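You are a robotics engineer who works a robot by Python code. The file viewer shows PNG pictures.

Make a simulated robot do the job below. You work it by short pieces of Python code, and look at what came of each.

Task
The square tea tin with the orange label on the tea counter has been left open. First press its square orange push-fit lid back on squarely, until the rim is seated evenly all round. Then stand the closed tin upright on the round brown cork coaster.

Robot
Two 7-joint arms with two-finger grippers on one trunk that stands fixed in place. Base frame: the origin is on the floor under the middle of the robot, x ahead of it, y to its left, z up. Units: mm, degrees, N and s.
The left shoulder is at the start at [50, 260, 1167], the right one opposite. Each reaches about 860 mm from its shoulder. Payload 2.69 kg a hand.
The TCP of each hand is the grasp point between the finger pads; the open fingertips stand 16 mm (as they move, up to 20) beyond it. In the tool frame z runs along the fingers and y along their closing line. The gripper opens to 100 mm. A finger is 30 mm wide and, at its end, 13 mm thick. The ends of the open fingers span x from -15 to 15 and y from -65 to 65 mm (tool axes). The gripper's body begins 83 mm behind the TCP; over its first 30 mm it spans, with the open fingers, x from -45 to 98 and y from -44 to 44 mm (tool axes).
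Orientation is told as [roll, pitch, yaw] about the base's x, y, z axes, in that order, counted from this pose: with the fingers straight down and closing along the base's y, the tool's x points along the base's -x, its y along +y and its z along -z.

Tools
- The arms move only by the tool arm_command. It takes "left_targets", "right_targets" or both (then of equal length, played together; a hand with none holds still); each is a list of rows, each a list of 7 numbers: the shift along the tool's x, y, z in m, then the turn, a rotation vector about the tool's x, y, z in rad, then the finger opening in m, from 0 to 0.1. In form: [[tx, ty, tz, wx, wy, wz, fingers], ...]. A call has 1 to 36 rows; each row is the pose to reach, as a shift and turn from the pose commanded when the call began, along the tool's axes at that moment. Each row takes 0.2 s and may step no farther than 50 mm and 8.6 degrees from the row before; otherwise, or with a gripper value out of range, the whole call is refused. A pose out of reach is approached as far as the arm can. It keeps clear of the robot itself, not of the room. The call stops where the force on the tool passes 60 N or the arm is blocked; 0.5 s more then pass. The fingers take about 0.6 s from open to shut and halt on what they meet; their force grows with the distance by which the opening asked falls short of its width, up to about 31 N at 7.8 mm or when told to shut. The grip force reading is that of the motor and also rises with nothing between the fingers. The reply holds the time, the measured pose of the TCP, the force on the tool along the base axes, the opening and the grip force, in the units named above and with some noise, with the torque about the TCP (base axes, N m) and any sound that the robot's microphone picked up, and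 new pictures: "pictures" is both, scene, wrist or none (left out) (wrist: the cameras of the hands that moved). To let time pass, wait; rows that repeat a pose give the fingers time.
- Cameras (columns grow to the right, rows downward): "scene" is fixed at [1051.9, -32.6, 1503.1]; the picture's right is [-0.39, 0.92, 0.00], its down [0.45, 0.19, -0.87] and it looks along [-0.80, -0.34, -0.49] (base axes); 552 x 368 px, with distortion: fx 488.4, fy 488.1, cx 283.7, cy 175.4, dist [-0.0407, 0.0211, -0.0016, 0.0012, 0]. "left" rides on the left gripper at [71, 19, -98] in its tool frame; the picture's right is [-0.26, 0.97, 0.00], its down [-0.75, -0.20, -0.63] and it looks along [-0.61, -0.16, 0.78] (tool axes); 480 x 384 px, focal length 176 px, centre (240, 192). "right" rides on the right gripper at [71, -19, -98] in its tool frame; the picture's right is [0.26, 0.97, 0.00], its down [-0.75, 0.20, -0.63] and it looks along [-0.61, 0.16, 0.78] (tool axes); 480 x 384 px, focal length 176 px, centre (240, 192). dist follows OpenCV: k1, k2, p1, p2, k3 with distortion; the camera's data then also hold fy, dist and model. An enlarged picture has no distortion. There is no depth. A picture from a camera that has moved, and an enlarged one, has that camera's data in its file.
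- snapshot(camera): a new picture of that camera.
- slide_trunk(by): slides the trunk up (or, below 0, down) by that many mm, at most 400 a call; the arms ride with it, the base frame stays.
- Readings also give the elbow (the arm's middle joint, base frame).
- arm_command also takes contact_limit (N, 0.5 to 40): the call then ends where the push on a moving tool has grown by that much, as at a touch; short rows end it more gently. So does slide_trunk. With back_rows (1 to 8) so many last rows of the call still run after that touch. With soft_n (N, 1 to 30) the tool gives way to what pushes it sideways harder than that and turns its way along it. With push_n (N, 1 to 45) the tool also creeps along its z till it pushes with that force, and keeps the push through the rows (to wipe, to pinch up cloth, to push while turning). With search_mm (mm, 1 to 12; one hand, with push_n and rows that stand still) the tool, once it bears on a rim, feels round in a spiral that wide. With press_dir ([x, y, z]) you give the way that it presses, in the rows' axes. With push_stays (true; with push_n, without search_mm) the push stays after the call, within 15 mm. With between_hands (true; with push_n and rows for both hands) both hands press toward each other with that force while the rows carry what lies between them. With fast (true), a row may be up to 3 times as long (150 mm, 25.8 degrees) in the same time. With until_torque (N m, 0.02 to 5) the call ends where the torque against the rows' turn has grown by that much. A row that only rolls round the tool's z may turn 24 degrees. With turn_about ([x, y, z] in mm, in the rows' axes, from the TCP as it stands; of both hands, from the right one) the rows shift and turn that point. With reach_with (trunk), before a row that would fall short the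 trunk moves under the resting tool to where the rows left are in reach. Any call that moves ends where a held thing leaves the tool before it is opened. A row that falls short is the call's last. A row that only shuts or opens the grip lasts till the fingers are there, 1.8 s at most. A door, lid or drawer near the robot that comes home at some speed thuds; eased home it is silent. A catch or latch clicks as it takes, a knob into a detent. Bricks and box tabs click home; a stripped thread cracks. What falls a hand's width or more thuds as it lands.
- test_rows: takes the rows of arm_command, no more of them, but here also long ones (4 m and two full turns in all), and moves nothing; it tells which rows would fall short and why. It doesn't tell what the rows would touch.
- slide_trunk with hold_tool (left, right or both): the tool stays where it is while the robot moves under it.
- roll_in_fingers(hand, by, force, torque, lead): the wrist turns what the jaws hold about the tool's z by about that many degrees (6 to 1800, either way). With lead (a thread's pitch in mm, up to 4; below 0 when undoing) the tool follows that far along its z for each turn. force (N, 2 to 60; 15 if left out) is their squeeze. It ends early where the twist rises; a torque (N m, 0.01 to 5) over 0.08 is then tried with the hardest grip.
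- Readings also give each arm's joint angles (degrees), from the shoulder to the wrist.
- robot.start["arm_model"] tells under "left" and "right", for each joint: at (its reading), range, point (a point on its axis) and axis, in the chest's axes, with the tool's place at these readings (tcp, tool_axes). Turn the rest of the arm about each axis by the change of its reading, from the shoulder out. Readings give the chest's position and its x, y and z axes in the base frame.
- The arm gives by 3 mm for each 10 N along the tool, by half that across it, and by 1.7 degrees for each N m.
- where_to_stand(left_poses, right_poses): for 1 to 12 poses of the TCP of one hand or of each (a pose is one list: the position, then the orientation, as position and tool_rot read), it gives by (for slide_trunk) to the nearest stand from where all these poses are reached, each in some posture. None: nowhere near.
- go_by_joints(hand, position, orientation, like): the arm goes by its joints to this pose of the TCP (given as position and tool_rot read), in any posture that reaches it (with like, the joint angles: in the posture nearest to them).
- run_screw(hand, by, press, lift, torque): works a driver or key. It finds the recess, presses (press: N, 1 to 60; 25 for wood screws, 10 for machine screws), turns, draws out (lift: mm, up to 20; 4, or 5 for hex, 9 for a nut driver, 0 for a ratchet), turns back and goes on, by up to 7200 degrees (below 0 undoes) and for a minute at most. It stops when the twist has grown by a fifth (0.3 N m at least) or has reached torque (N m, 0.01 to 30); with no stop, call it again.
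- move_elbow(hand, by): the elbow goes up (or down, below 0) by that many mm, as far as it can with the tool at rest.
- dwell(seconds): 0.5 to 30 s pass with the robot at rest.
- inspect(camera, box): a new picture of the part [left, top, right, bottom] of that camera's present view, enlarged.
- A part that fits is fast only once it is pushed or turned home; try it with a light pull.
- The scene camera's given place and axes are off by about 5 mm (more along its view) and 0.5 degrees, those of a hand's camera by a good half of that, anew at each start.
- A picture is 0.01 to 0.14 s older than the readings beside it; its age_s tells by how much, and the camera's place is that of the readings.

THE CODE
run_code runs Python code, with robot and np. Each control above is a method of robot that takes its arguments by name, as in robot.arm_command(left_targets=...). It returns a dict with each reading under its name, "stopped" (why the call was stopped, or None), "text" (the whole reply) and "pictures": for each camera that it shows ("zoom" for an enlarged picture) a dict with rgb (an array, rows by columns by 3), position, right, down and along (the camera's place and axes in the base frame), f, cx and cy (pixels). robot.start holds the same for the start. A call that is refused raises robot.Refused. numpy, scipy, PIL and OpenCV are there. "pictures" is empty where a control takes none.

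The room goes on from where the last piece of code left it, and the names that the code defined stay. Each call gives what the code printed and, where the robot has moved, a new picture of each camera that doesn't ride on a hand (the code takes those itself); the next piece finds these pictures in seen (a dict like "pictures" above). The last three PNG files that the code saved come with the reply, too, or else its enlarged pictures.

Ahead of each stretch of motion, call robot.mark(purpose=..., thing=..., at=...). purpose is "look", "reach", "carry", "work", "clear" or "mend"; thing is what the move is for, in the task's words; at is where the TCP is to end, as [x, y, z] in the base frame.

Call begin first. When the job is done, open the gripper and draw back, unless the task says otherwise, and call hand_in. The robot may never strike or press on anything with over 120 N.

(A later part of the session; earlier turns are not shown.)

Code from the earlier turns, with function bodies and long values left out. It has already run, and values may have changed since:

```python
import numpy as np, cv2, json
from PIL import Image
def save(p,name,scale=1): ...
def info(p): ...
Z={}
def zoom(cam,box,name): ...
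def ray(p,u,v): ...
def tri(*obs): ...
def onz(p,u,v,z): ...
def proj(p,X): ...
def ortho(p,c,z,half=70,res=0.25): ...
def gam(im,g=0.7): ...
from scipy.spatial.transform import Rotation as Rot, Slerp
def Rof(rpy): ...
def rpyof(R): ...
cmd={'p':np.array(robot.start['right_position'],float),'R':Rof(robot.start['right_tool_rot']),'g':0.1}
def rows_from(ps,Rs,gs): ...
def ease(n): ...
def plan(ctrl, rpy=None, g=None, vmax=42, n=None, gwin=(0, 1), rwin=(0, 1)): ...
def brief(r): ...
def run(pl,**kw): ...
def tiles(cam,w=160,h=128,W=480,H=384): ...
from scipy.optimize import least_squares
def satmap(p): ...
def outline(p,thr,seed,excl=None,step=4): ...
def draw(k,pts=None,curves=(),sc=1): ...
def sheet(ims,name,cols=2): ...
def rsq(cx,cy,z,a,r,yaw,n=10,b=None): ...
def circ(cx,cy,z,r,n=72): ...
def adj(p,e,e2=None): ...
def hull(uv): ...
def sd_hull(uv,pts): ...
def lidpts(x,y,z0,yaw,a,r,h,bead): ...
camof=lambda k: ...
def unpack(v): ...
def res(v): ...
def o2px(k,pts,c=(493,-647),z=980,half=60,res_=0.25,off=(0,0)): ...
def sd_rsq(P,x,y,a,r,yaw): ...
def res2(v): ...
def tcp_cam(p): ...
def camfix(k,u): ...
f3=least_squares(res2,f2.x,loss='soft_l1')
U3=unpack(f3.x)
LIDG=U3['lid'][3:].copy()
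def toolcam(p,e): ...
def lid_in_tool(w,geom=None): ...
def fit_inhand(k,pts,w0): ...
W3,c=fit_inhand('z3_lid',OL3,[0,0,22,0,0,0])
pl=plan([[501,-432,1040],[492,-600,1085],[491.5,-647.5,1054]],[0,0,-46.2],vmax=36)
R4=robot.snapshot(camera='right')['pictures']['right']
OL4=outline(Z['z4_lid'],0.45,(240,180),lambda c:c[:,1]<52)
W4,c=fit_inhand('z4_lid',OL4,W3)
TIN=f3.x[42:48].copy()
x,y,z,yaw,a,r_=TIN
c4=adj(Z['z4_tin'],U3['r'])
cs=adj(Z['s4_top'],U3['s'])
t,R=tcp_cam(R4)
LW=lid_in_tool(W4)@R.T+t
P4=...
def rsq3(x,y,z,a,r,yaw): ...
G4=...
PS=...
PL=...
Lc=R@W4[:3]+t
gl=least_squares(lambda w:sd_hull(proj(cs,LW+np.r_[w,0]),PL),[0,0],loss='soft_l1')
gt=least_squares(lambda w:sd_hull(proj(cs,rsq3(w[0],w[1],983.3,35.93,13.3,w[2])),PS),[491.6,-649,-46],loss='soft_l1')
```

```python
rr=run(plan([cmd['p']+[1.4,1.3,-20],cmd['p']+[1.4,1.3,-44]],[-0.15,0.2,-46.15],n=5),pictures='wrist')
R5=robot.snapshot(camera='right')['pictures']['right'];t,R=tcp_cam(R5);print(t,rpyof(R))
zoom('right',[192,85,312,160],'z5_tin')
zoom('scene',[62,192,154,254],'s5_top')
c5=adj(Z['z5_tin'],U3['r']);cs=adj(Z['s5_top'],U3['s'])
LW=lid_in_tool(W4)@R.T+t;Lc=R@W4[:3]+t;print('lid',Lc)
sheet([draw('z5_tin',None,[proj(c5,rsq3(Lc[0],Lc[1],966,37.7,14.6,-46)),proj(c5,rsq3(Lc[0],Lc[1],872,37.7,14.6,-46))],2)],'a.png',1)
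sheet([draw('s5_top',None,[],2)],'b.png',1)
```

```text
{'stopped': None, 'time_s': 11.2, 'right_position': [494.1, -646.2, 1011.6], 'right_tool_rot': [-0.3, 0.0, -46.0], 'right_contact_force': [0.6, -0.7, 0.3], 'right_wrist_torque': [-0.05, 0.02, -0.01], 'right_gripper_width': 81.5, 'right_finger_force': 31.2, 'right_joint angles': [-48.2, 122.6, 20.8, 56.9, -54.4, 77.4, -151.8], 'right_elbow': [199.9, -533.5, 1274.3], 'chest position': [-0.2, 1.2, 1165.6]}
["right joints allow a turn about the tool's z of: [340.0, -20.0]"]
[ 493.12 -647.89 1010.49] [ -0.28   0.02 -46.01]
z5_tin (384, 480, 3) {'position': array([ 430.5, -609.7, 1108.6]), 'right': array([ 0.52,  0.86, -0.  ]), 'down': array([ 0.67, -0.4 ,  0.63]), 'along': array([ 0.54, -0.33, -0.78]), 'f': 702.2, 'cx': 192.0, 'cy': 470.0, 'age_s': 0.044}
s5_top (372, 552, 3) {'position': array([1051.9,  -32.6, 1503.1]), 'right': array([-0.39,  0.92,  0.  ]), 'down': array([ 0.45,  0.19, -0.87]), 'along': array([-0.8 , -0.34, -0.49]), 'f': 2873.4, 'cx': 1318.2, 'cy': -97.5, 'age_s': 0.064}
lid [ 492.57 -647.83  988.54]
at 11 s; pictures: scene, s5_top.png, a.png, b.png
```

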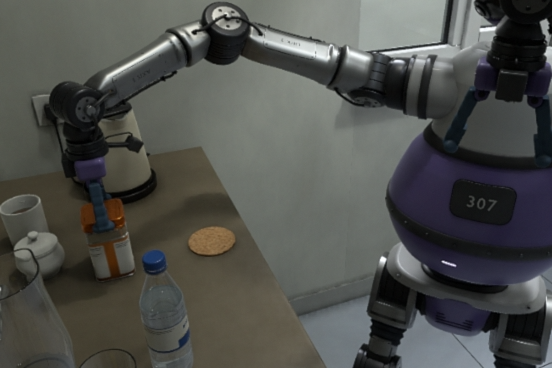

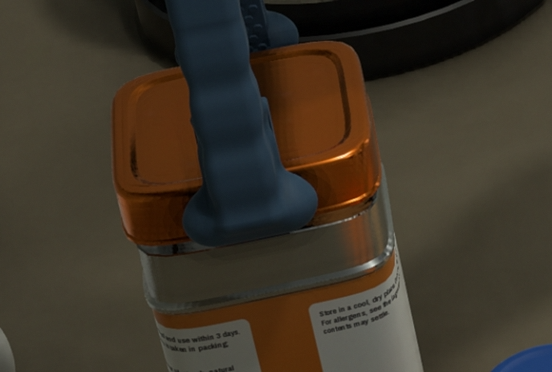

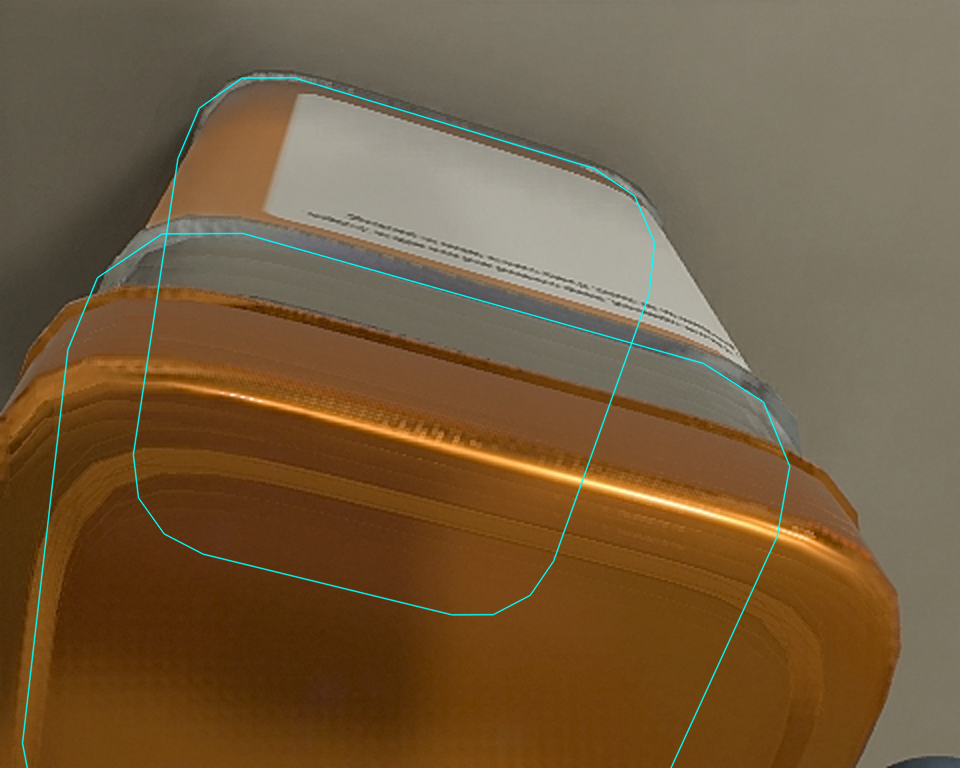

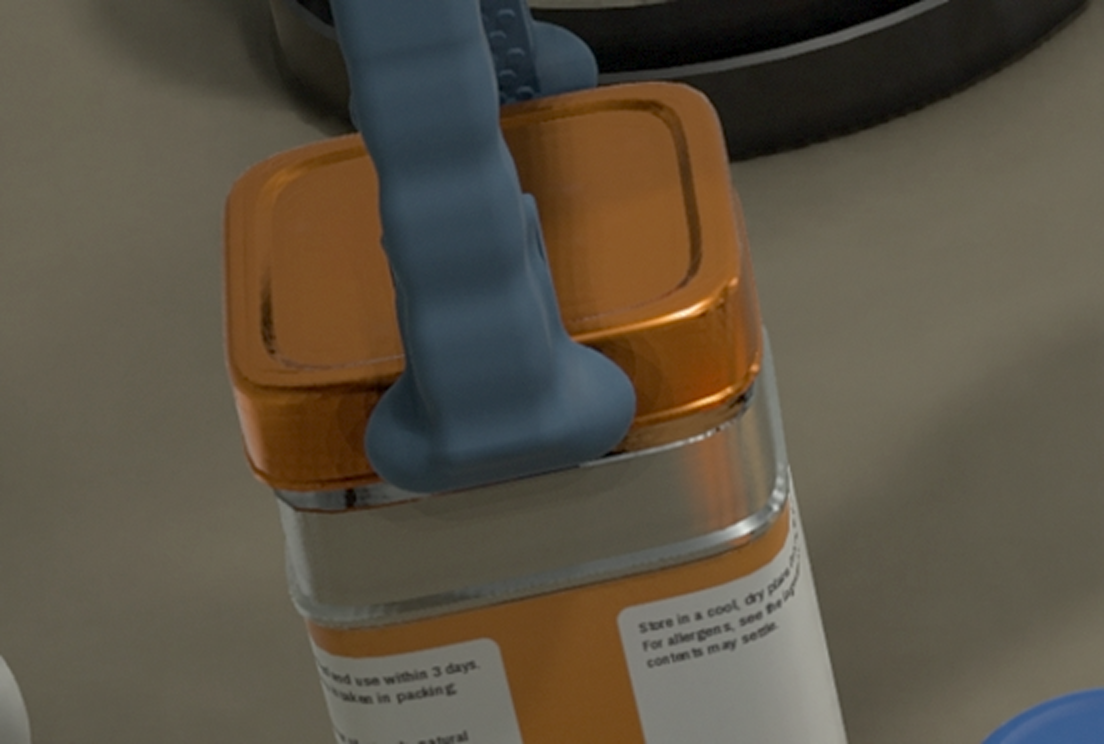

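```python
PL5=np.array([(225,215),(224,300),(227,360),(247,460),(275,488),(330,488),(680,418),(740,395),(763,355),(752,280),(722,135),(705,96),(668,82),(610,86),(310,144),(250,168)])/2
gl=least_squares(lambda w:sd_hull(proj(cs,LW+np.r_[w,0]),PL5),[0,0],loss='soft_l1')
d=gt.x[:2]-Lc[:2]-gl.x
print('scene lid',Lc[:2]+gl.x,np.sqrt(np.mean(gl.fun**2)),'tin-lid',d,'in tool',R.T@np.r_[d,0])
# label corners and bead seen from the hand in both hover pictures
for nm,a4,a5,zz in [('label low corner',(309,121),(299,95),880),('label top corner',(281,232),(264,209),957)]:
    A=onz(c4,a4[0]/2,a4[1]/2,zz);B=onz(c5,a5[0]/2,a5[1]/2,zz);print(nm,A,B,B-A)
print('hand-cam tin-lid',G4[:2]-Lc[:2])
sheet([draw('s5_top',PL5,[proj(cs,rsq3(gt.x[0],gt.x[1],983.3,35.93,13.3,gt.x[2])),hull(proj(cs,LW+np.r_[gl.x,0]))],2)],'b.png',1)
```

```text
scene lid [ 491.26 -649.31] 1.1579529548722027 tin-lid [0.21 1.2 ] in tool [ 0.71  0.98 -0.  ]
label low corner [ 451.76 -638.02  880.  ] [ 451.21 -636.37  880.  ] [-0.55  1.65  0.  ]
label top corner [ 450.97 -637.31  957.  ] [ 450.3  -635.47  957.  ] [-0.67  1.85  0.  ]
hand-cam tin-lid [ 0.63 -0.08]
at 11 s; pictures: b.png
```

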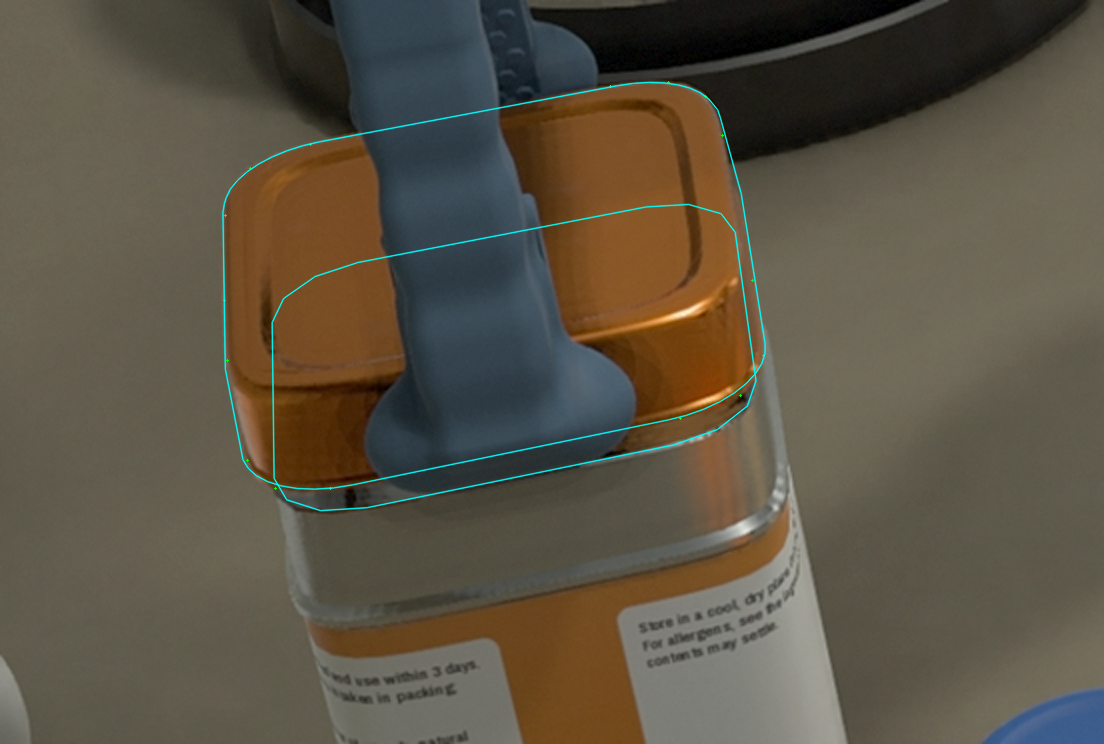

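```python
robot.mark(purpose='work',thing='square orange lid',at=[493,-647,989])
p0=cmd['p'].copy()
ps=[p0+[0.1,1.4,-dz] for dz in (1.5,4,7,10,13,16,18,20,22,24)]
rr=run((ps,[cmd['R']]*len(ps),[0.068]*len(ps)),contact_limit=10,pictures='wrist')
R6=robot.snapshot(camera='right')['pictures']['right'];t,R=tcp_cam(R6);print(t,rpyof(R))
zoom('right',[160,80,330,230],'z6_lid')
zoom('scene',[62,197,154,259],'s6_top')
sheet([draw('s6_top',None,[],2)],'b.png',1)
```

```text
{'stopped': "stopped in row 10 (right hand): the force on the tool changed by as much as was asked; the commanded pose now lies on the row's line, as far along as the tool got", 'time_s': 13.8, 'right_position': [494.0, -644.0, 995.3], 'right_tool_rot': [-0.1, 0.1, -46.1], 'right_contact_force': [0.0, -1.2, 0.8], 'right_wrist_torque': [0.04, -0.01, -0.02], 'right_gripper_width': 81.5, 'right_finger_force': 30.9, 'right_joint angles': [-49.8, 122.3, 20.9, 57.7, -54.0, 75.5, -151.4], 'right_elbow': [200.8, -533.4, 1269.5], 'chest position': [-0.2, 1.3, 1165.5]}
["right joints allow a turn about the tool's z of: [340.0, -20.0]", "stopped in row 10 (right hand): the force on the tool changed by as much as was asked; the commanded pose now lies on the row's line, as far along as the tool got"]
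[ 494.57 -646.45  994.64] [ -0.12   0.1  -46.24]
z6_lid (384, 480, 3) {'position': array([ 432. , -608.3, 1092.8]), 'right': array([ 0.52,  0.86, -0.  ]), 'down': array([ 0.67, -0.4 ,  0.63]), 'along': array([ 0.54, -0.33, -0.78]), 'f': 449.4, 'cx': 227.2, 'cy': 286.7, 'age_s': 0.047}
s6_top (372, 552, 3) {'position': array([1051.9,  -32.6, 1503.1]), 'right': array([-0.39,  0.92,  0.  ]), 'down': array([ 0.45,  0.19, -0.87]), 'along': array([-0.8 , -0.34, -0.49]), 'f': 2870.8, 'cx': 1317.5, 'cy': -126.8, 'age_s': 0.067}
at 14 s; pictures: scene, z6_lid.png, s6_top.png, b.png
```

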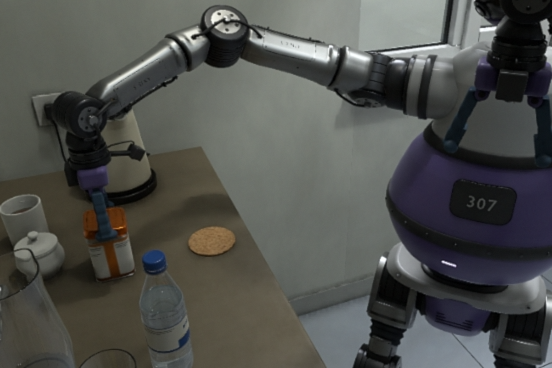

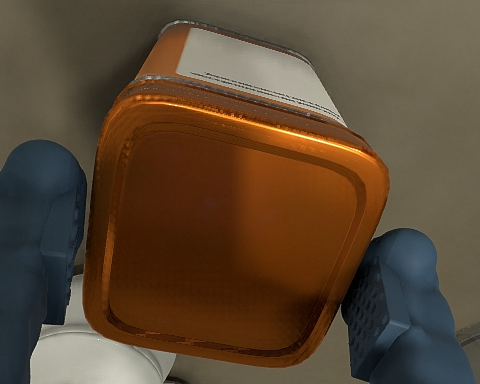

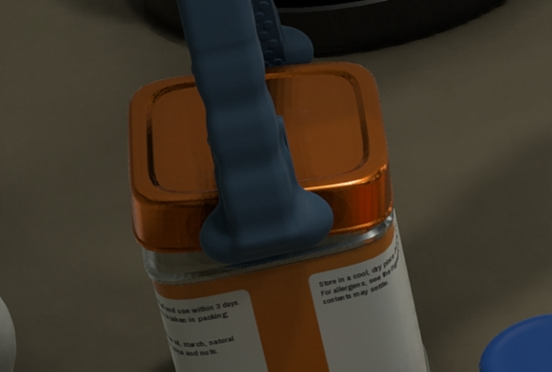

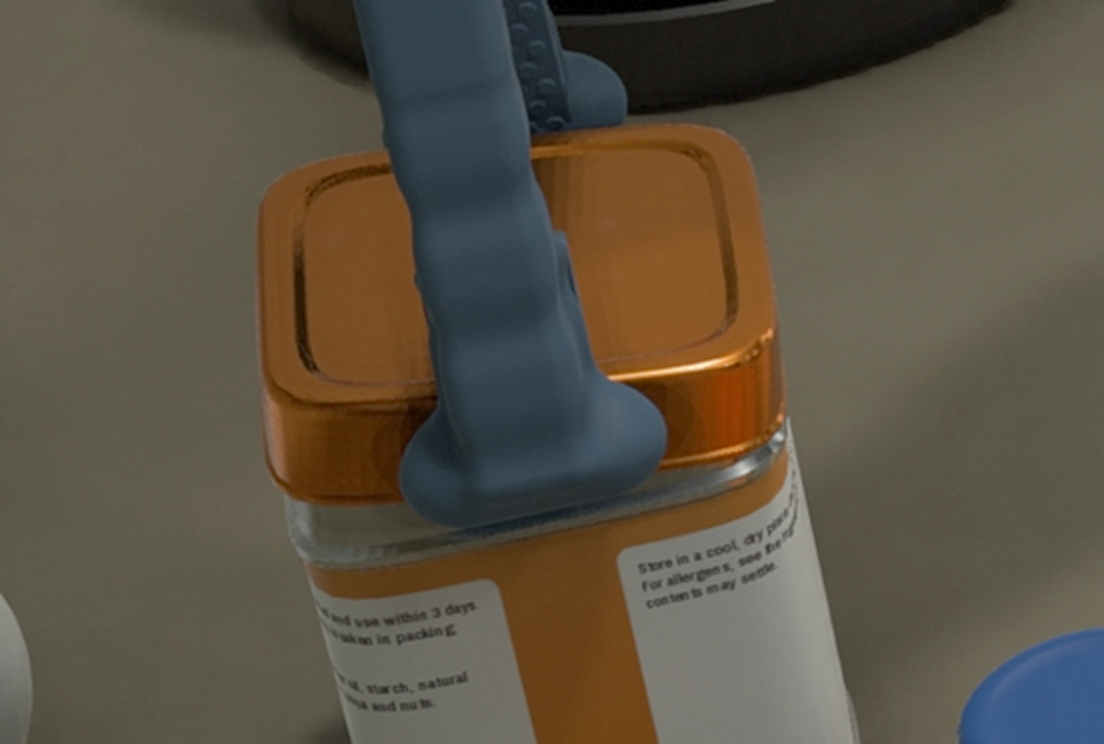

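```python
OL6=outline(Z['z6_lid'],0.45,(240,220),lambda c:c[:,1]<92+(c[:,0]-115)*0.17)
W6,c=fit_inhand('z6_lid',OL6,W4)
Rl=R@Rot.from_rotvec(np.radians(W6[3:])).as_matrix();Lc=R@W6[:3]+t
print('lid bottom centre',Lc,'rpy',rpyof(Rl))
cs=adj(Z['s6_top'],U3['s'])
PL6=np.array([(258,215),(257,300),(259,385),(268,465),(290,497),(330,503),(380,501),(690,467),(750,452),(787,420),(779,320),(764,205),(748,152),(715,128),(660,124),(560,133),(370,152),(300,166),(270,187)])/2
def lidworld(w):
    P=lidpts(0,0,0,0,*LIDG); return P@Rot.from_euler('xyz',w[3:6],degrees=True).as_matrix().T+w[:3]
g=least_squares(lambda w:np.r_[sd_hull(proj(cs,lidworld(w)),PL6),(w[:2]-gt.x[:2])@np.array([.72,.69])/1.0],[491.5,-648,973,0,-5,-46],loss='soft_l1')
print('scene',g.x,np.sqrt(np.mean(g.fun**2)))
sheet([draw('z6_lid',OL6,[hull(proj(c,lid_in_tool(W6)))],2)],'a.png',1)
sheet([draw('s6_top',PL6,[proj(cs,rsq3(gt.x[0],gt.x[1],983.3,35.93,13.3,gt.x[2])),proj(cs,rsq3(gt.x[0],gt.x[1],966,36.5,13.3,gt.x[2])),hull(proj(cs,lidworld(g.x)))],2)],'b.png',1)
```

```text
lid bottom centre in tool [-0.97 -0.33 21.17  0.21 -6.59 -0.27] rms 0.71175891434868 [0.08 0.04 0.08 0.2  0.26 0.13]
lid bottom centre [ 494.94 -647.39  973.47] rpy [ -0.35  -6.49 -45.94]
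scene [ 491.84 -648.23  972.18   -0.77   -6.81  -46.23] 0.800785194743058
at 14 s; pictures: a.png, b.png
```

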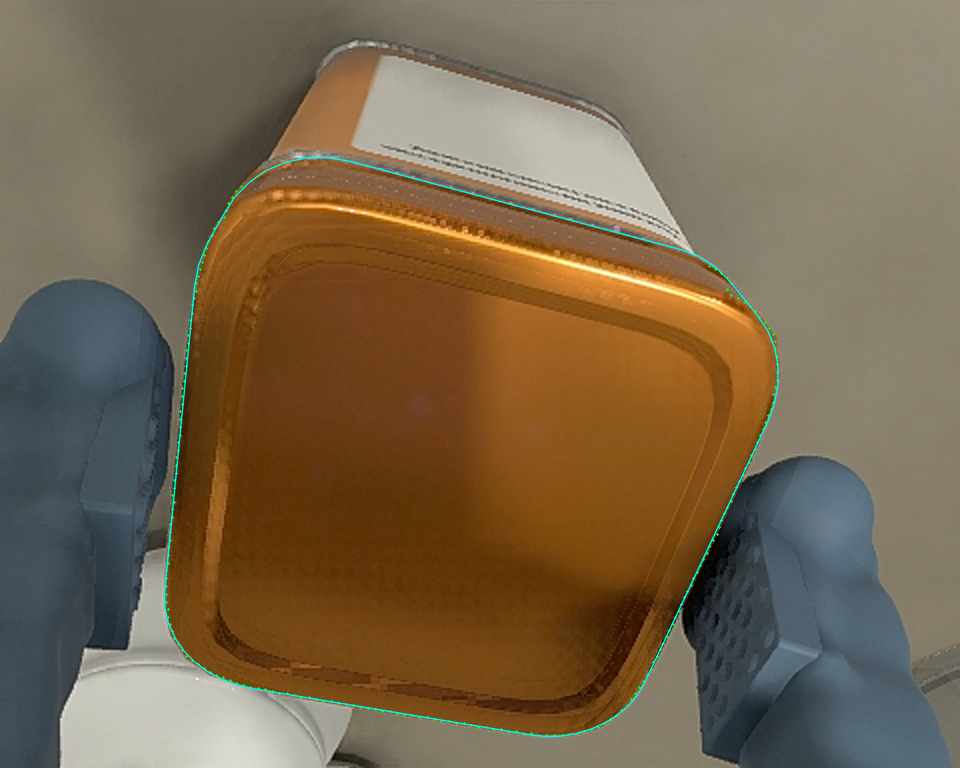

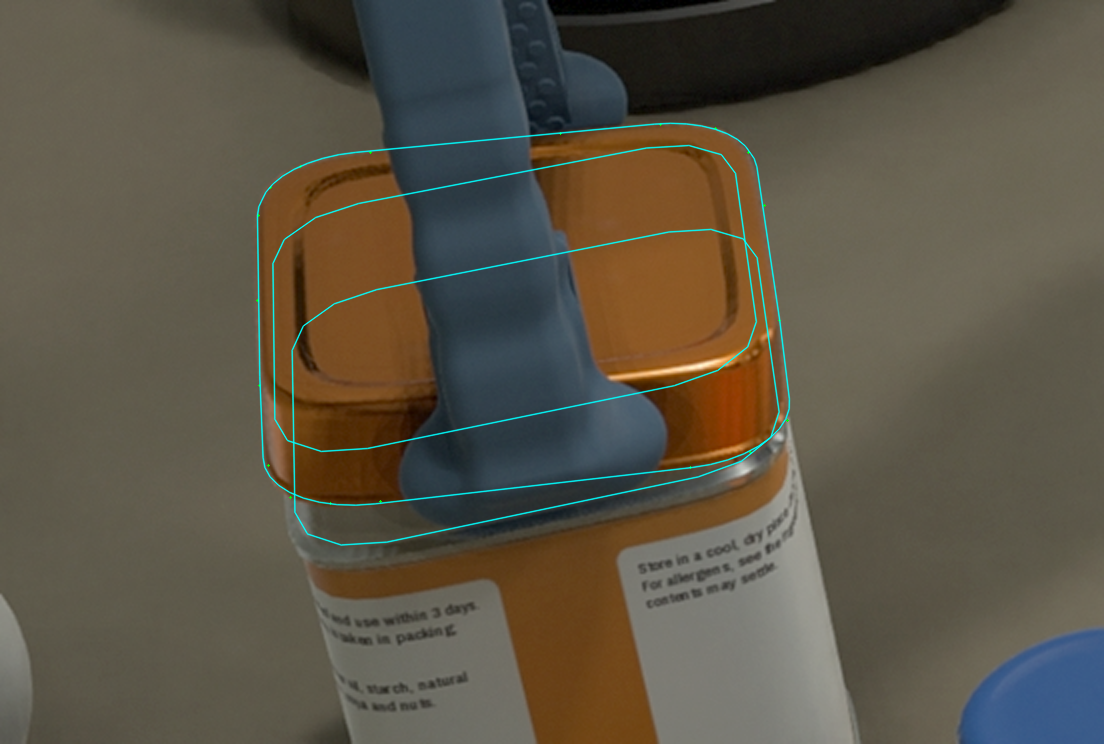

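```python
robot.mark(purpose='work',thing='square orange lid',at=[494,-646,988])
rr=run(([cmd['p']]*8,[cmd['R']]*8,[0.068]*8),push_n=22,pictures='wrist')
def look_lid(tag,W0):
    P=robot.snapshot(camera='right')['pictures']['right'];t,R=tcp_cam(P);print('tcp',t,rpyof(R))
    zoom('right',[160,80,330,230],'z%s_lid'%tag)
    zoom('scene',[62,197,154,259],'s%s_top'%tag)
    o=outline(Z['z%s_lid'%tag],0.45,(240,220),lambda c:c[:,1]<100+(c[:,0]-115)*0.17)
    W,c=fit_inhand('z%s_lid'%tag,o,W0)
    print('lid bottom centre',R@W[:3]+t,'rpy',rpyof(R@Rot.from_rotvec(np.radians(W[3:])).as_matrix()))
    sheet([draw('s%s_top'%tag,None,[],2)],'b.png',1)
    return W
W7=look_lid('7',W6)
```

```text
{'stopped': None, 'time_s': 15.5, 'right_position': [493.5, -644.4, 990.1], 'right_tool_rot': [-0.2, -0.4, -46.1], 'right_contact_force': [-2.0, -5.0, 20.8], 'right_mean force': [-1.22, -4.52, 15.42], 'right_wrist_torque': [-0.1, 0.07, 0.04], 'right_gripper_width': 81.5, 'right_finger_force': 31.0, 'right_joint angles': [-50.8, 122.3, 21.0, 57.7, -54.1, 74.3, -151.3], 'right_elbow': [204.0, -536.9, 1266.2], 'chest position': [-1.1, 2.2, 1167.4]}
["right joints allow a turn about the tool's z of: [340.0, -20.0]", 'heard: snap']
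tcp [ 493.07 -647.    991.06] [ -0.29  -0.52 -46.13]
z7_lid (384, 480, 3) {'position': array([ 429.9, -608. , 1088.5]), 'right': array([ 0.52,  0.86, -0.01]), 'down': array([ 0.66, -0.4 ,  0.64]), 'along': array([ 0.54, -0.33, -0.77]), 'f': 449.4, 'cx': 227.2, 'cy': 286.7, 'age_s': 0.032}
s7_top (372, 552, 3) {'position': array([1051.9,  -32.6, 1503.1]), 'right': array([-0.39,  0.92,  0.  ]), 'down': array([ 0.45,  0.19, -0.87]), 'along': array([-0.8 , -0.34, -0.49]), 'f': 2870.8, 'cx': 1317.5, 'cy': -126.8, 'age_s': 0.086}
lid bottom centre in tool [ 0.22 -0.19 20.41 -0.26  0.6  -0.13] rms 0.8250376473664607 [0.1  0.04 0.09 0.19 0.25 0.13]
lid bottom centre [ 492.83 -647.18  970.65] rpy [ -0.03   0.08 -46.  ]
at 16 s; pictures: scene, z7_lid.png, s7_top.png, b.png
```

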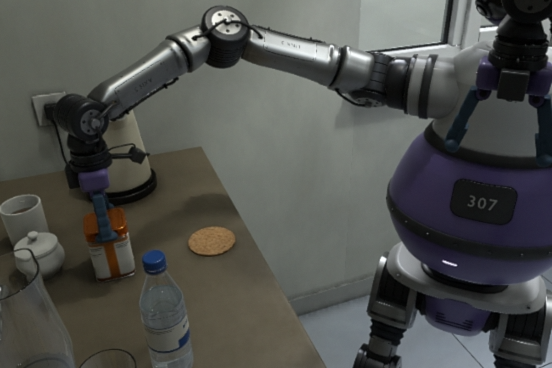

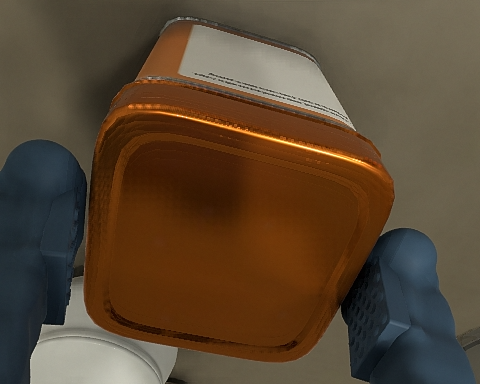

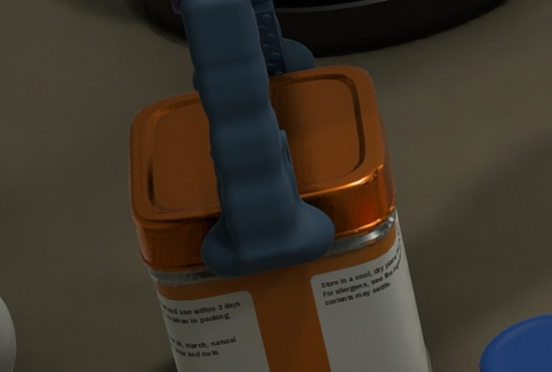

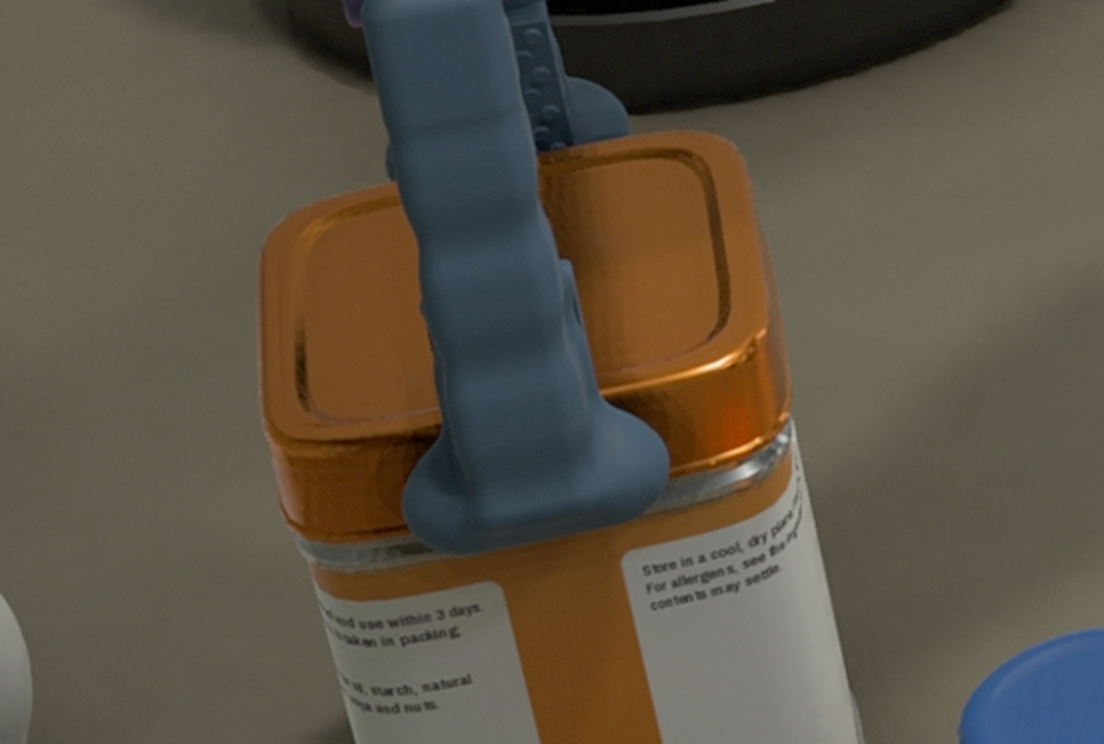

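```python
cs=adj(Z['s7_top'],U3['s'])
PL7=np.array([(259,260),(259,340),(261,410),(281,510),(300,535),(340,541),(390,538),(700,475),(760,452),(792,410),(780,320),(752,190),(738,148),(700,132),(650,134),(560,150),(370,188),(300,207),(272,230)])/2
g=least_squares(lambda w:np.r_[sd_hull(proj(cs,lidworld(w)),PL7),(w[:2]-gt.x[:2])@np.array([.72,.69])/0.3],[491.5,-648,970,0,0,-46],loss='soft_l1')
print('scene lid',g.x,np.sqrt(np.mean(g.fun**2)))
a=robot.inspect(camera='scene',box=[80,215,140,255])['pictures']['zoom']
b=robot.inspect(camera='right',box=[195,80,305,140])['pictures']['zoom']
l=robot.inspect(camera='left',box=[0,180,64,232])['pictures']['zoom']
sheet([draw(a,None,[],2)],'a.png',1);sheet([draw(b,None,[],2)],'b.png',1);sheet([draw(l,None,[],2)],'c.png',1)
```

```text
scene lid [ 491.41 -648.1   967.72   -0.68   -0.45  -46.  ] 0.6931631719709934
at 16 s; pictures: a.png, b.png, c.png
```

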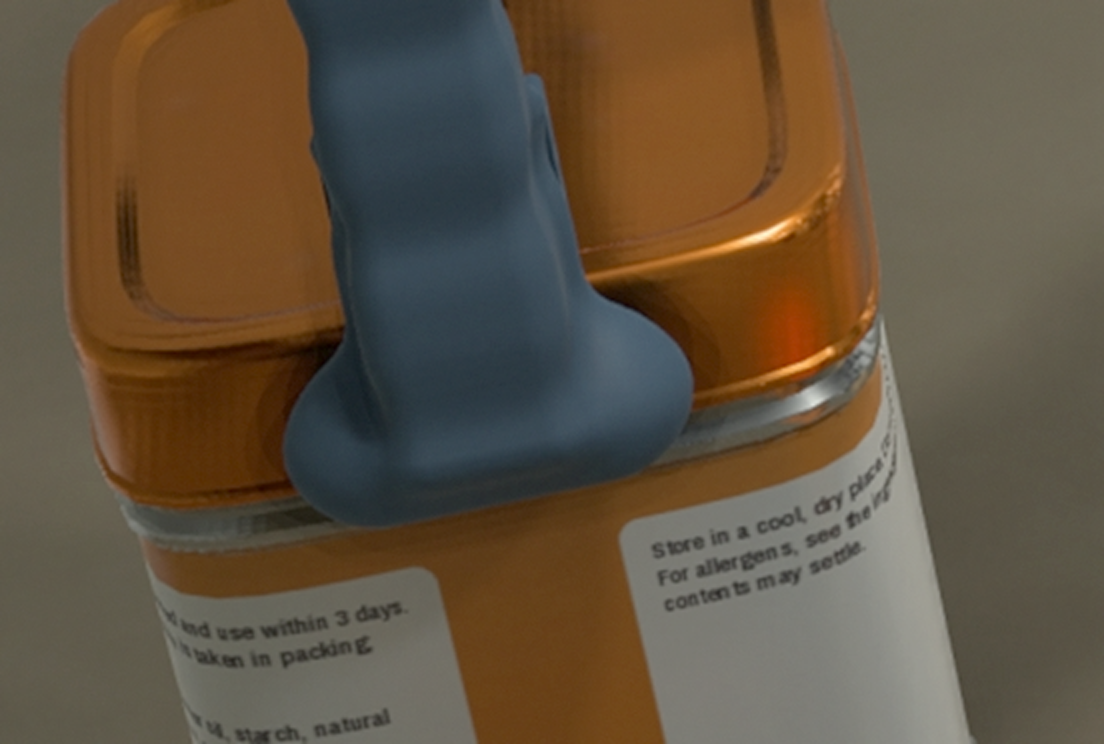

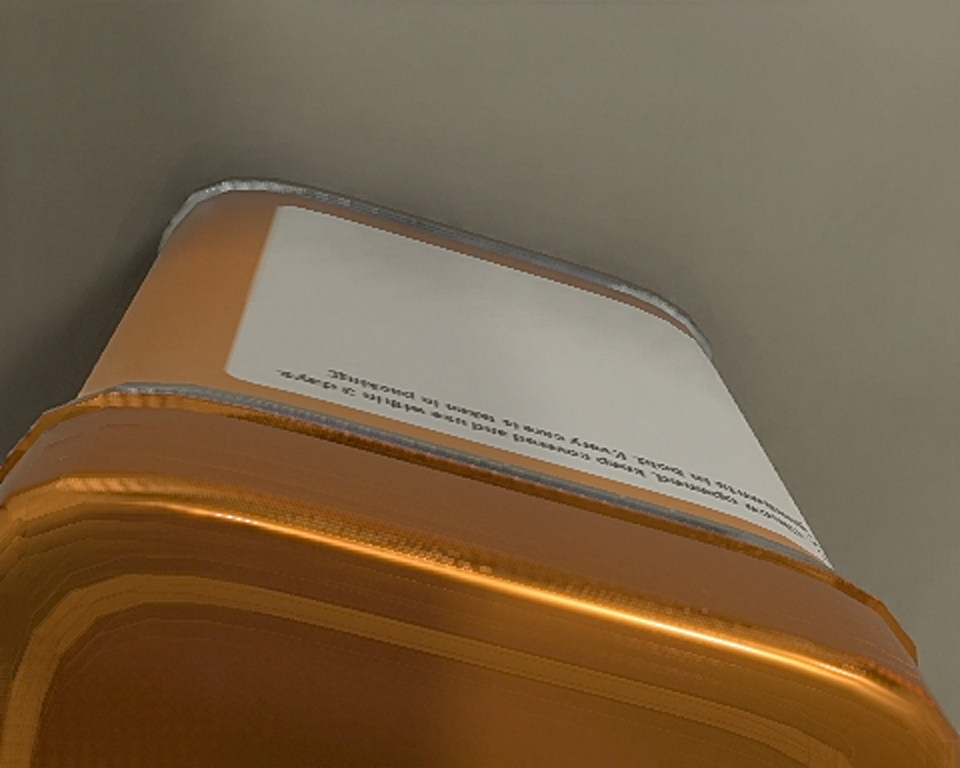

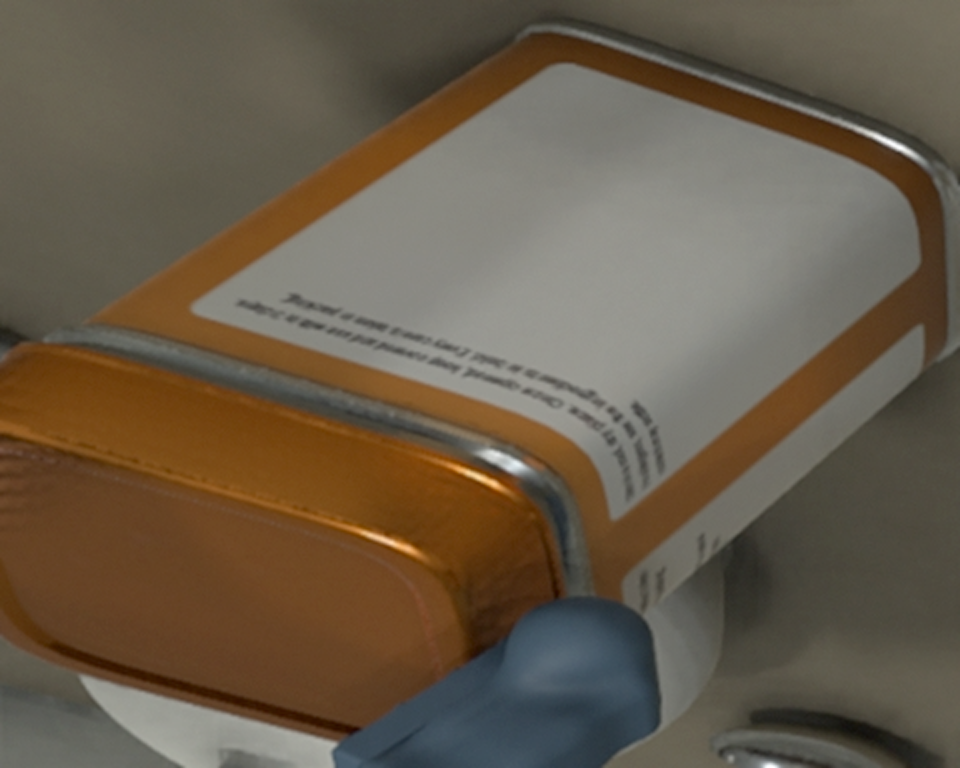

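```python
p=robot.inspect(camera='scene',box=[425,60,552,175])['pictures']['zoom'];c=adj(p,U3['s'])
n=640;g_=(np.arange(n)-n/2)*0.25
YY=-3+g_[None,:]+0*g_[:,None];ZZ=1204.5+45-g_[:,None]+0*g_[None,:]
uv=proj(c,np.c_[np.full(n*n,376.6),YY.ravel(),ZZ.ravel()]).astype(np.float32)
im=gam(cv2.remap(np.asarray(p['rgb']),uv[:,0].reshape(n,n),uv[:,1].reshape(n,n),cv2.INTER_CUBIC),0.55).copy()
for yy in range(-70,71,10):
    for zz in range(-30,121,10):
        cv2.circle(im,(int(n/2+yy*4),int(n/2+(45-zz)*4)),3 if (yy==0 and zz==0) else 1,(0,255,0),-1)
Image.fromarray(im).resize((960,960),Image.BICUBIC).save('a.png')
```

```text
at 16 s; pictures: a.png
```

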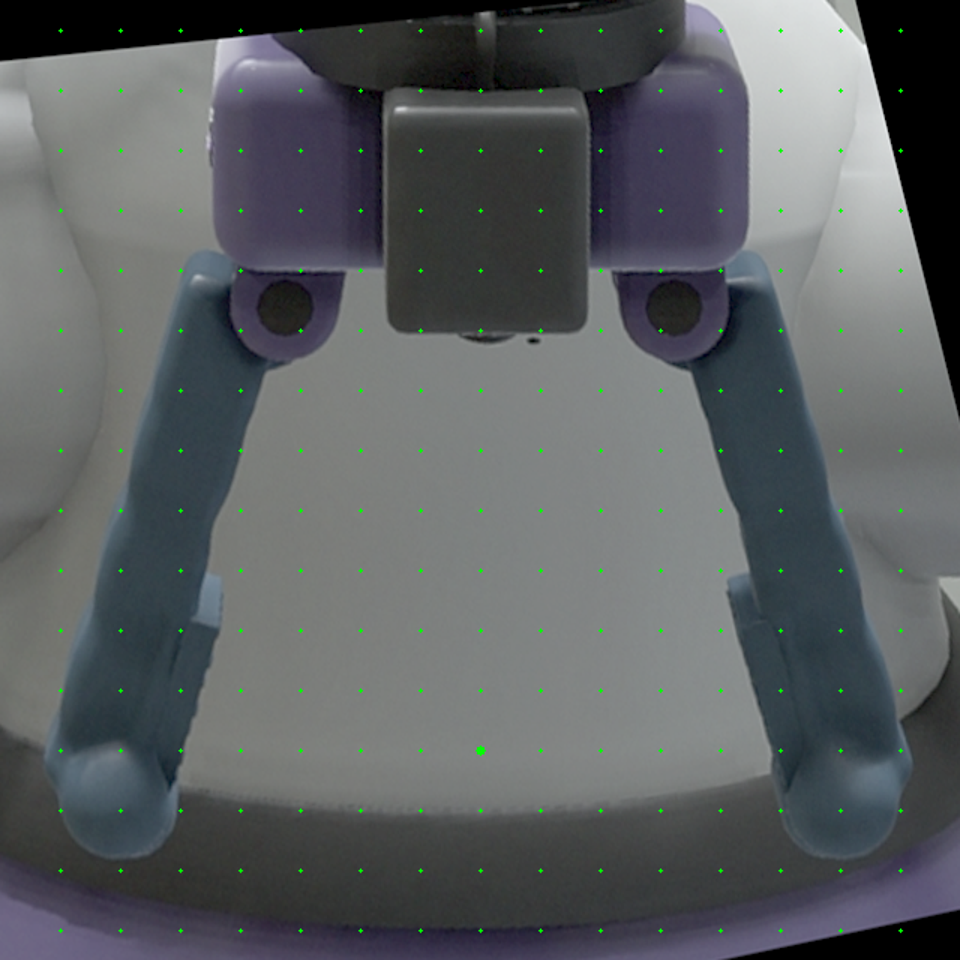

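```python
robot.mark(purpose='carry',thing='closed tea tin',at=[344,-512,995])
rr=run(plan([cmd['p']+[0,0,19]],None,n=5),pictures='wrist')
W8=look_lid('8',W7)
zoom('scene',[70,195,162,290],'s8_tin')
```

```text
{'stopped': None, 'time_s': 17.0, 'right_position': [493.8, -644.6, 996.2], 'right_tool_rot': [-0.1, 0.3, -46.1], 'right_contact_force': [0.1, -0.3, -3.6], 'right_wrist_torque': [-0.02, 0.02, 0.03], 'right_gripper_width': 81.5, 'right_finger_force': 30.9, 'right_joint angles': [-49.7, 122.4, 20.7, 57.7, -53.9, 75.6, -151.4], 'right_elbow': [201.0, -532.8, 1268.3], 'chest position': [0.4, -1.2, 1167.0]}
["right joints allow a turn about the tool's z of: [340.0, -20.0]"]
tcp [ 493.84 -646.22  995.06] [ -0.14   0.32 -46.16]
z8_lid (384, 480, 3) {'position': array([ 431.5, -608.4, 1093.5]), 'right': array([ 0.52,  0.86, -0.  ]), 'down': array([ 0.67, -0.4 ,  0.62]), 'along': array([ 0.53, -0.32, -0.78]), 'f': 449.4, 'cx': 227.2, 'cy': 286.7, 'age_s': 0.017}
s8_top (372, 552, 3) {'position': array([1051.9,  -32.6, 1503.1]), 'right': array([-0.39,  0.92,  0.  ]), 'down': array([ 0.45,  0.19, -0.87]), 'along': array([-0.8 , -0.34, -0.49]), 'f': 2870.8, 'cx': 1317.5, 'cy': -126.8, 'age_s': 0.071}
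lid bottom centre in tool [ 0.2  -0.2  20.36 -0.28  0.19 -0.12] rms 0.7902958354634549 [0.09 0.04 0.09 0.18 0.24 0.13]
lid bottom centre [ 493.44 -646.17  974.71] rpy [  0.14   0.51 -46.04]
s8_tin (372, 552, 3) {'position': array([1051.9,  -32.6, 1503.1]), 'right': array([-0.39,  0.92,  0.  ]), 'down': array([ 0.45,  0.19, -0.87]), 'along': array([-0.8 , -0.34, -0.49]), 'f': 1886.4, 'cx': 929.2, 'cy': -76.2, 'age_s': 0.071}
at 17 s; pictures: scene, s8_top.png, b.png, s8_tin.png
```

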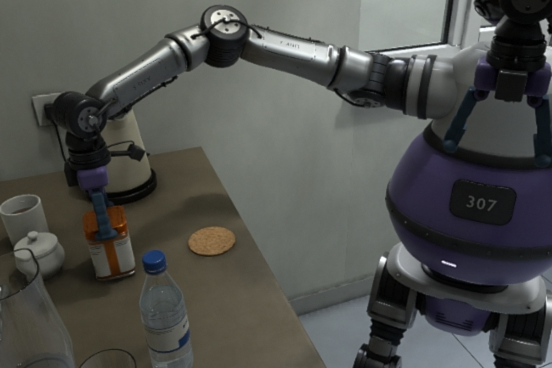

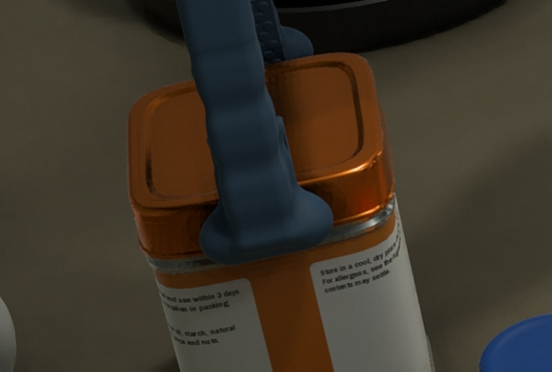

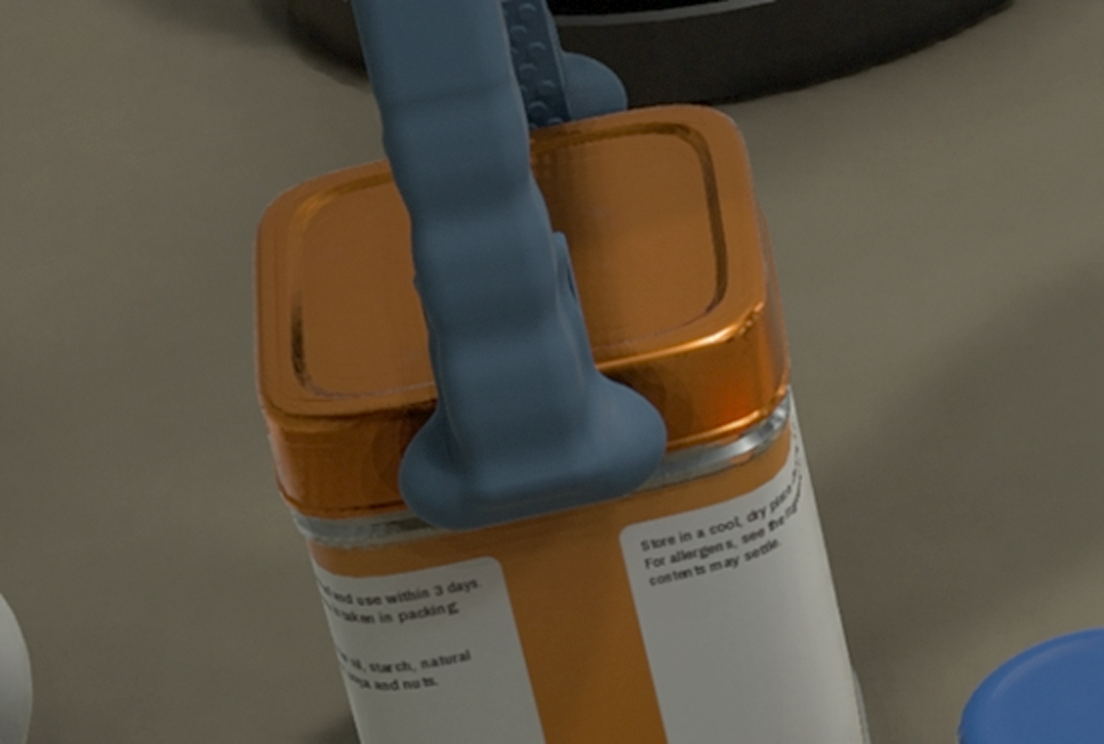

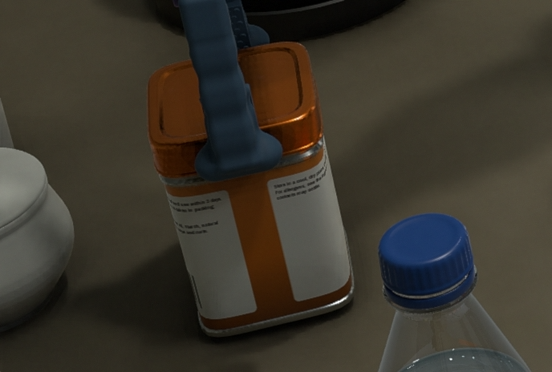

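```python
cmd['p']=np.array([493.8,-646.2,995.3])
goal=cmd['p']+[-148.6,135.6,8]
pl=plan([cmd['p']+[-5,5,38],goal+[5,-5,32],goal],[0,-0.3,-46.1],vmax=27)
tt=robot.test_rows(right_targets=rows_from(*pl))['text'];print(len(pl[0]),tt)
if 'every row' in tt:
    rr=run(pl,pictures='wrist')
    R9=robot.snapshot(camera='right')['pictures']['right'];t,R=tcp_cam(R9);print(t,rpyof(R))
    zoom('right',[170,65,330,185],'z9')
    zoom('scene',[160,160,262,268],'s9')
    zoom('left',[0,105,90,180],'l9')
```

```text
13 every row is in reach
{'stopped': None, 'time_s': 19.8, 'right_position': [345.8, -508.6, 1007.6], 'right_tool_rot': [-0.1, 0.2, -46.1], 'right_contact_force': [-0.8, 0.6, -3.7], 'right_wrist_torque': [0.01, 0.01, 0.02], 'right_gripper_width': 81.5, 'right_finger_force': 30.5, 'right_joint angles': [15.0, 111.2, -22.0, 113.6, -73.1, 77.0, -119.1], 'right_elbow': [40.2, -569.3, 1280.5], 'chest position': [0.3, -0.9, 1167.0]}
["right joints allow a turn about the tool's z of: [310.0, -50.0]"]
[ 345.16 -509.41 1007.72] [ -0.1    0.2  -46.24]
z9 (384, 480, 3) {'position': array([ 282.7, -471.4, 1106. ]), 'right': array([ 0.52,  0.85, -0.  ]), 'down': array([ 0.67, -0.4 ,  0.63]), 'along': array([ 0.54, -0.33, -0.78]), 'f': 526.7, 'cx': 210.0, 'cy': 393.0, 'age_s': 0.037}
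s9 (372, 552, 3) {'position': array([1051.9,  -32.6, 1503.1]), 'right': array([-0.39,  0.92,  0.  ]), 'down': array([ 0.45,  0.19, -0.87]), 'along': array([-0.8 , -0.34, -0.49]), 'f': 1673.2, 'cx': 526.1, 'cy': 52.8, 'age_s': 0.057}
l9 (384, 480, 3) {'position': array([ 305.4,   16.6, 1302.5]), 'right': array([0.26, 0.97, 0.  ]), 'down': array([ 0.75, -0.2 ,  0.63]), 'along': array([ 0.61, -0.16, -0.78]), 'f': 898.8, 'cx': 1228.8, 'cy': 445.4, 'age_s': 0.017}
at 20 s; pictures: scene, z9.png, s9.png, l9.png
```

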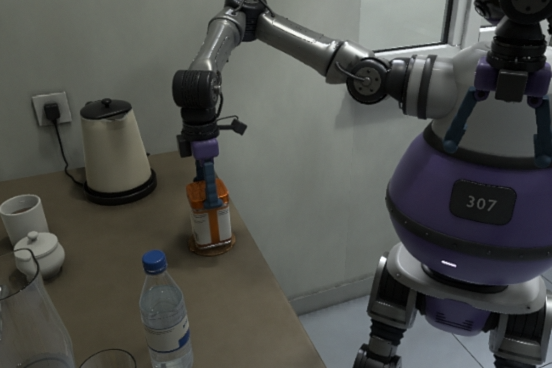

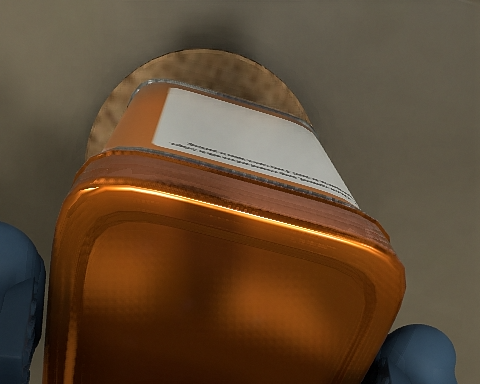

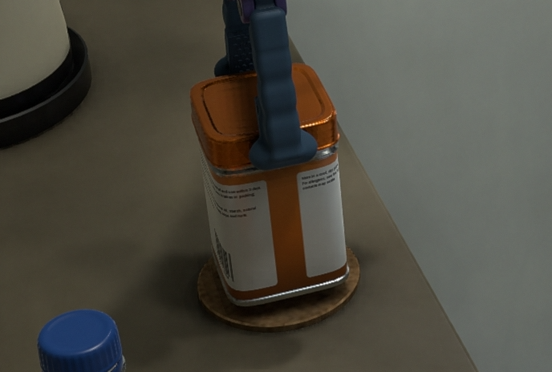

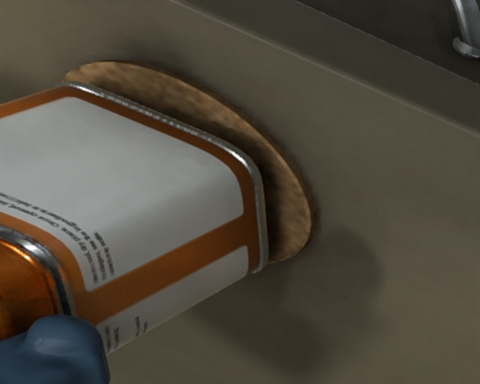

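```python
cc={'z9':adj(Z['z9'],U3['r']),'s9':adj(Z['s9'],U3['s']),'l9':adj(Z['l9'],U3['l'])}
BP={'z9':[(131,95),(136,85),(148,79),(200,88),(250,103),(298,118),(310,126)],
's9':[(214,270),(220,290),(230,303),(245,307),(290,298),(335,285),(348,274),(348,262)],
'l9':[(66,81),(90,85),(160,115),(230,146),(255,165),(264,195),(267,230),(268,262)]}
CPn={'z9':[(87,150),(97,112),(125,76),(165,53),(205,48),(250,60),(285,84),(307,115)],
's9':[(197,290),(208,313),(240,328),(280,331),(320,322),(350,301),(360,275)],
'l9':[(75,68),(105,60),(150,67),(200,88),(250,122),(290,168),(312,215),(305,250)]}
co=U3['co'];zt=U3['zt']
def cpts(x,y): return np.vstack([circ(x,y,zt+.3,co[2]),circ(x,y,zt+co[3]-.7,co[2]),circ(x,y,zt+co[3],co[2]-.7)])
def bpts(x,y,z): return np.vstack([rsq(x,y,z+0.8,37.3,14.6,-46.1),rsq(x,y,z+2,37.3,14.6,-46.1)])
for k in cc:
    gc=least_squares(lambda w:sd_hull(proj(cc[k],cpts(*w)),np.array(CPn[k],float)),co[:2],loss='soft_l1')
    gb=least_squares(lambda w:sd_hull(proj(cc[k],bpts(w[0],w[1],zt+17)),np.array(BP[k],float)),co[:2],loss='soft_l1')
    print(k,'coaster',gc.x,'base',gb.x,'need',gc.x-gb.x,np.sqrt(np.mean(gc.fun**2)),np.sqrt(np.mean(gb.fun**2)))
```

```text
z9 coaster [ 343.24 -511.53] base [ 343.73 -509.66] need [-0.49 -1.86] 0.8172525850847704 1.1992691526866572
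s9 coaster [ 342.74 -512.7 ] base [ 346.36 -510.18] need [-3.62 -2.52] 0.570645103583676 1.9936494282483788
l9 coaster [ 342.34 -513.5 ] base [ 343.78 -507.18] need [-1.44 -6.33] 1.633081393386641 1.43008128119051
at 20 s; pictures: none, as the robot has not moved
```

```python
p0=cmd['p'].copy()
ps=[p0+[-0.9,-1.9,-dz] for dz in (3,6.5,9,11,12.5,14,15.5,17,18.5)]
rr=run((ps,[cmd['R']]*len(ps),[0.068]*len(ps)),contact_limit=5,pictures='wrist')
R10=robot.snapshot(camera='right')['pictures']['right'];t,R=tcp_cam(R10);print(t,rpyof(R))
zoom('scene',[170,205,255,262],'s10')
zoom('left',[0,105,90,180],'l10')
```

```text
{'stopped': "stopped in row 7 (right hand): the force on the tool changed by as much as was asked; the commanded pose now lies on the row's line, as far along as the tool got", 'time_s': 21.8, 'right_position': [344.9, -510.8, 996.4], 'right_tool_rot': [-0.1, 0.2, -46.1], 'right_contact_force': [0.7, 0.8, -2.3], 'right_wrist_torque': [-0.02, -0.03, 0.02], 'right_gripper_width': 81.5, 'right_finger_force': 30.9, 'right_joint angles': [14.9, 110.6, -23.6, 113.8, -74.2, 75.6, -119.1], 'right_elbow': [37.9, -572.3, 1276.5], 'chest position': [0.1, -0.7, 1167.0]}
["right joints allow a turn about the tool's z of: [320.0, -50.0]", "stopped in row 7 (right hand): the force on the tool changed by as much as was asked; the commanded pose now lies on the row's line, as far along as the tool got"]
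[ 344.72 -511.67  996.71] [ -0.1    0.13 -46.13]
s10 (372, 552, 3) {'position': array([1051.9,  -32.6, 1503.1]), 'right': array([-0.39,  0.92,  0.  ]), 'down': array([ 0.45,  0.19, -0.87]), 'along': array([-0.8 , -0.34, -0.49]), 'f': 3151.3, 'cx': 737.4, 'cy': -190.7, 'age_s': 0.059}
l10 (384, 480, 3) {'position': array([ 305.2,   16.9, 1302.5]), 'right': array([0.26, 0.97, 0.  ]), 'down': array([ 0.75, -0.2 ,  0.63]), 'along': array([ 0.61, -0.16, -0.78]), 'f': 898.8, 'cx': 1228.8, 'cy': 445.4, 'age_s': 0.019}
at 22 s; pictures: scene, s10.png, l10.png
```

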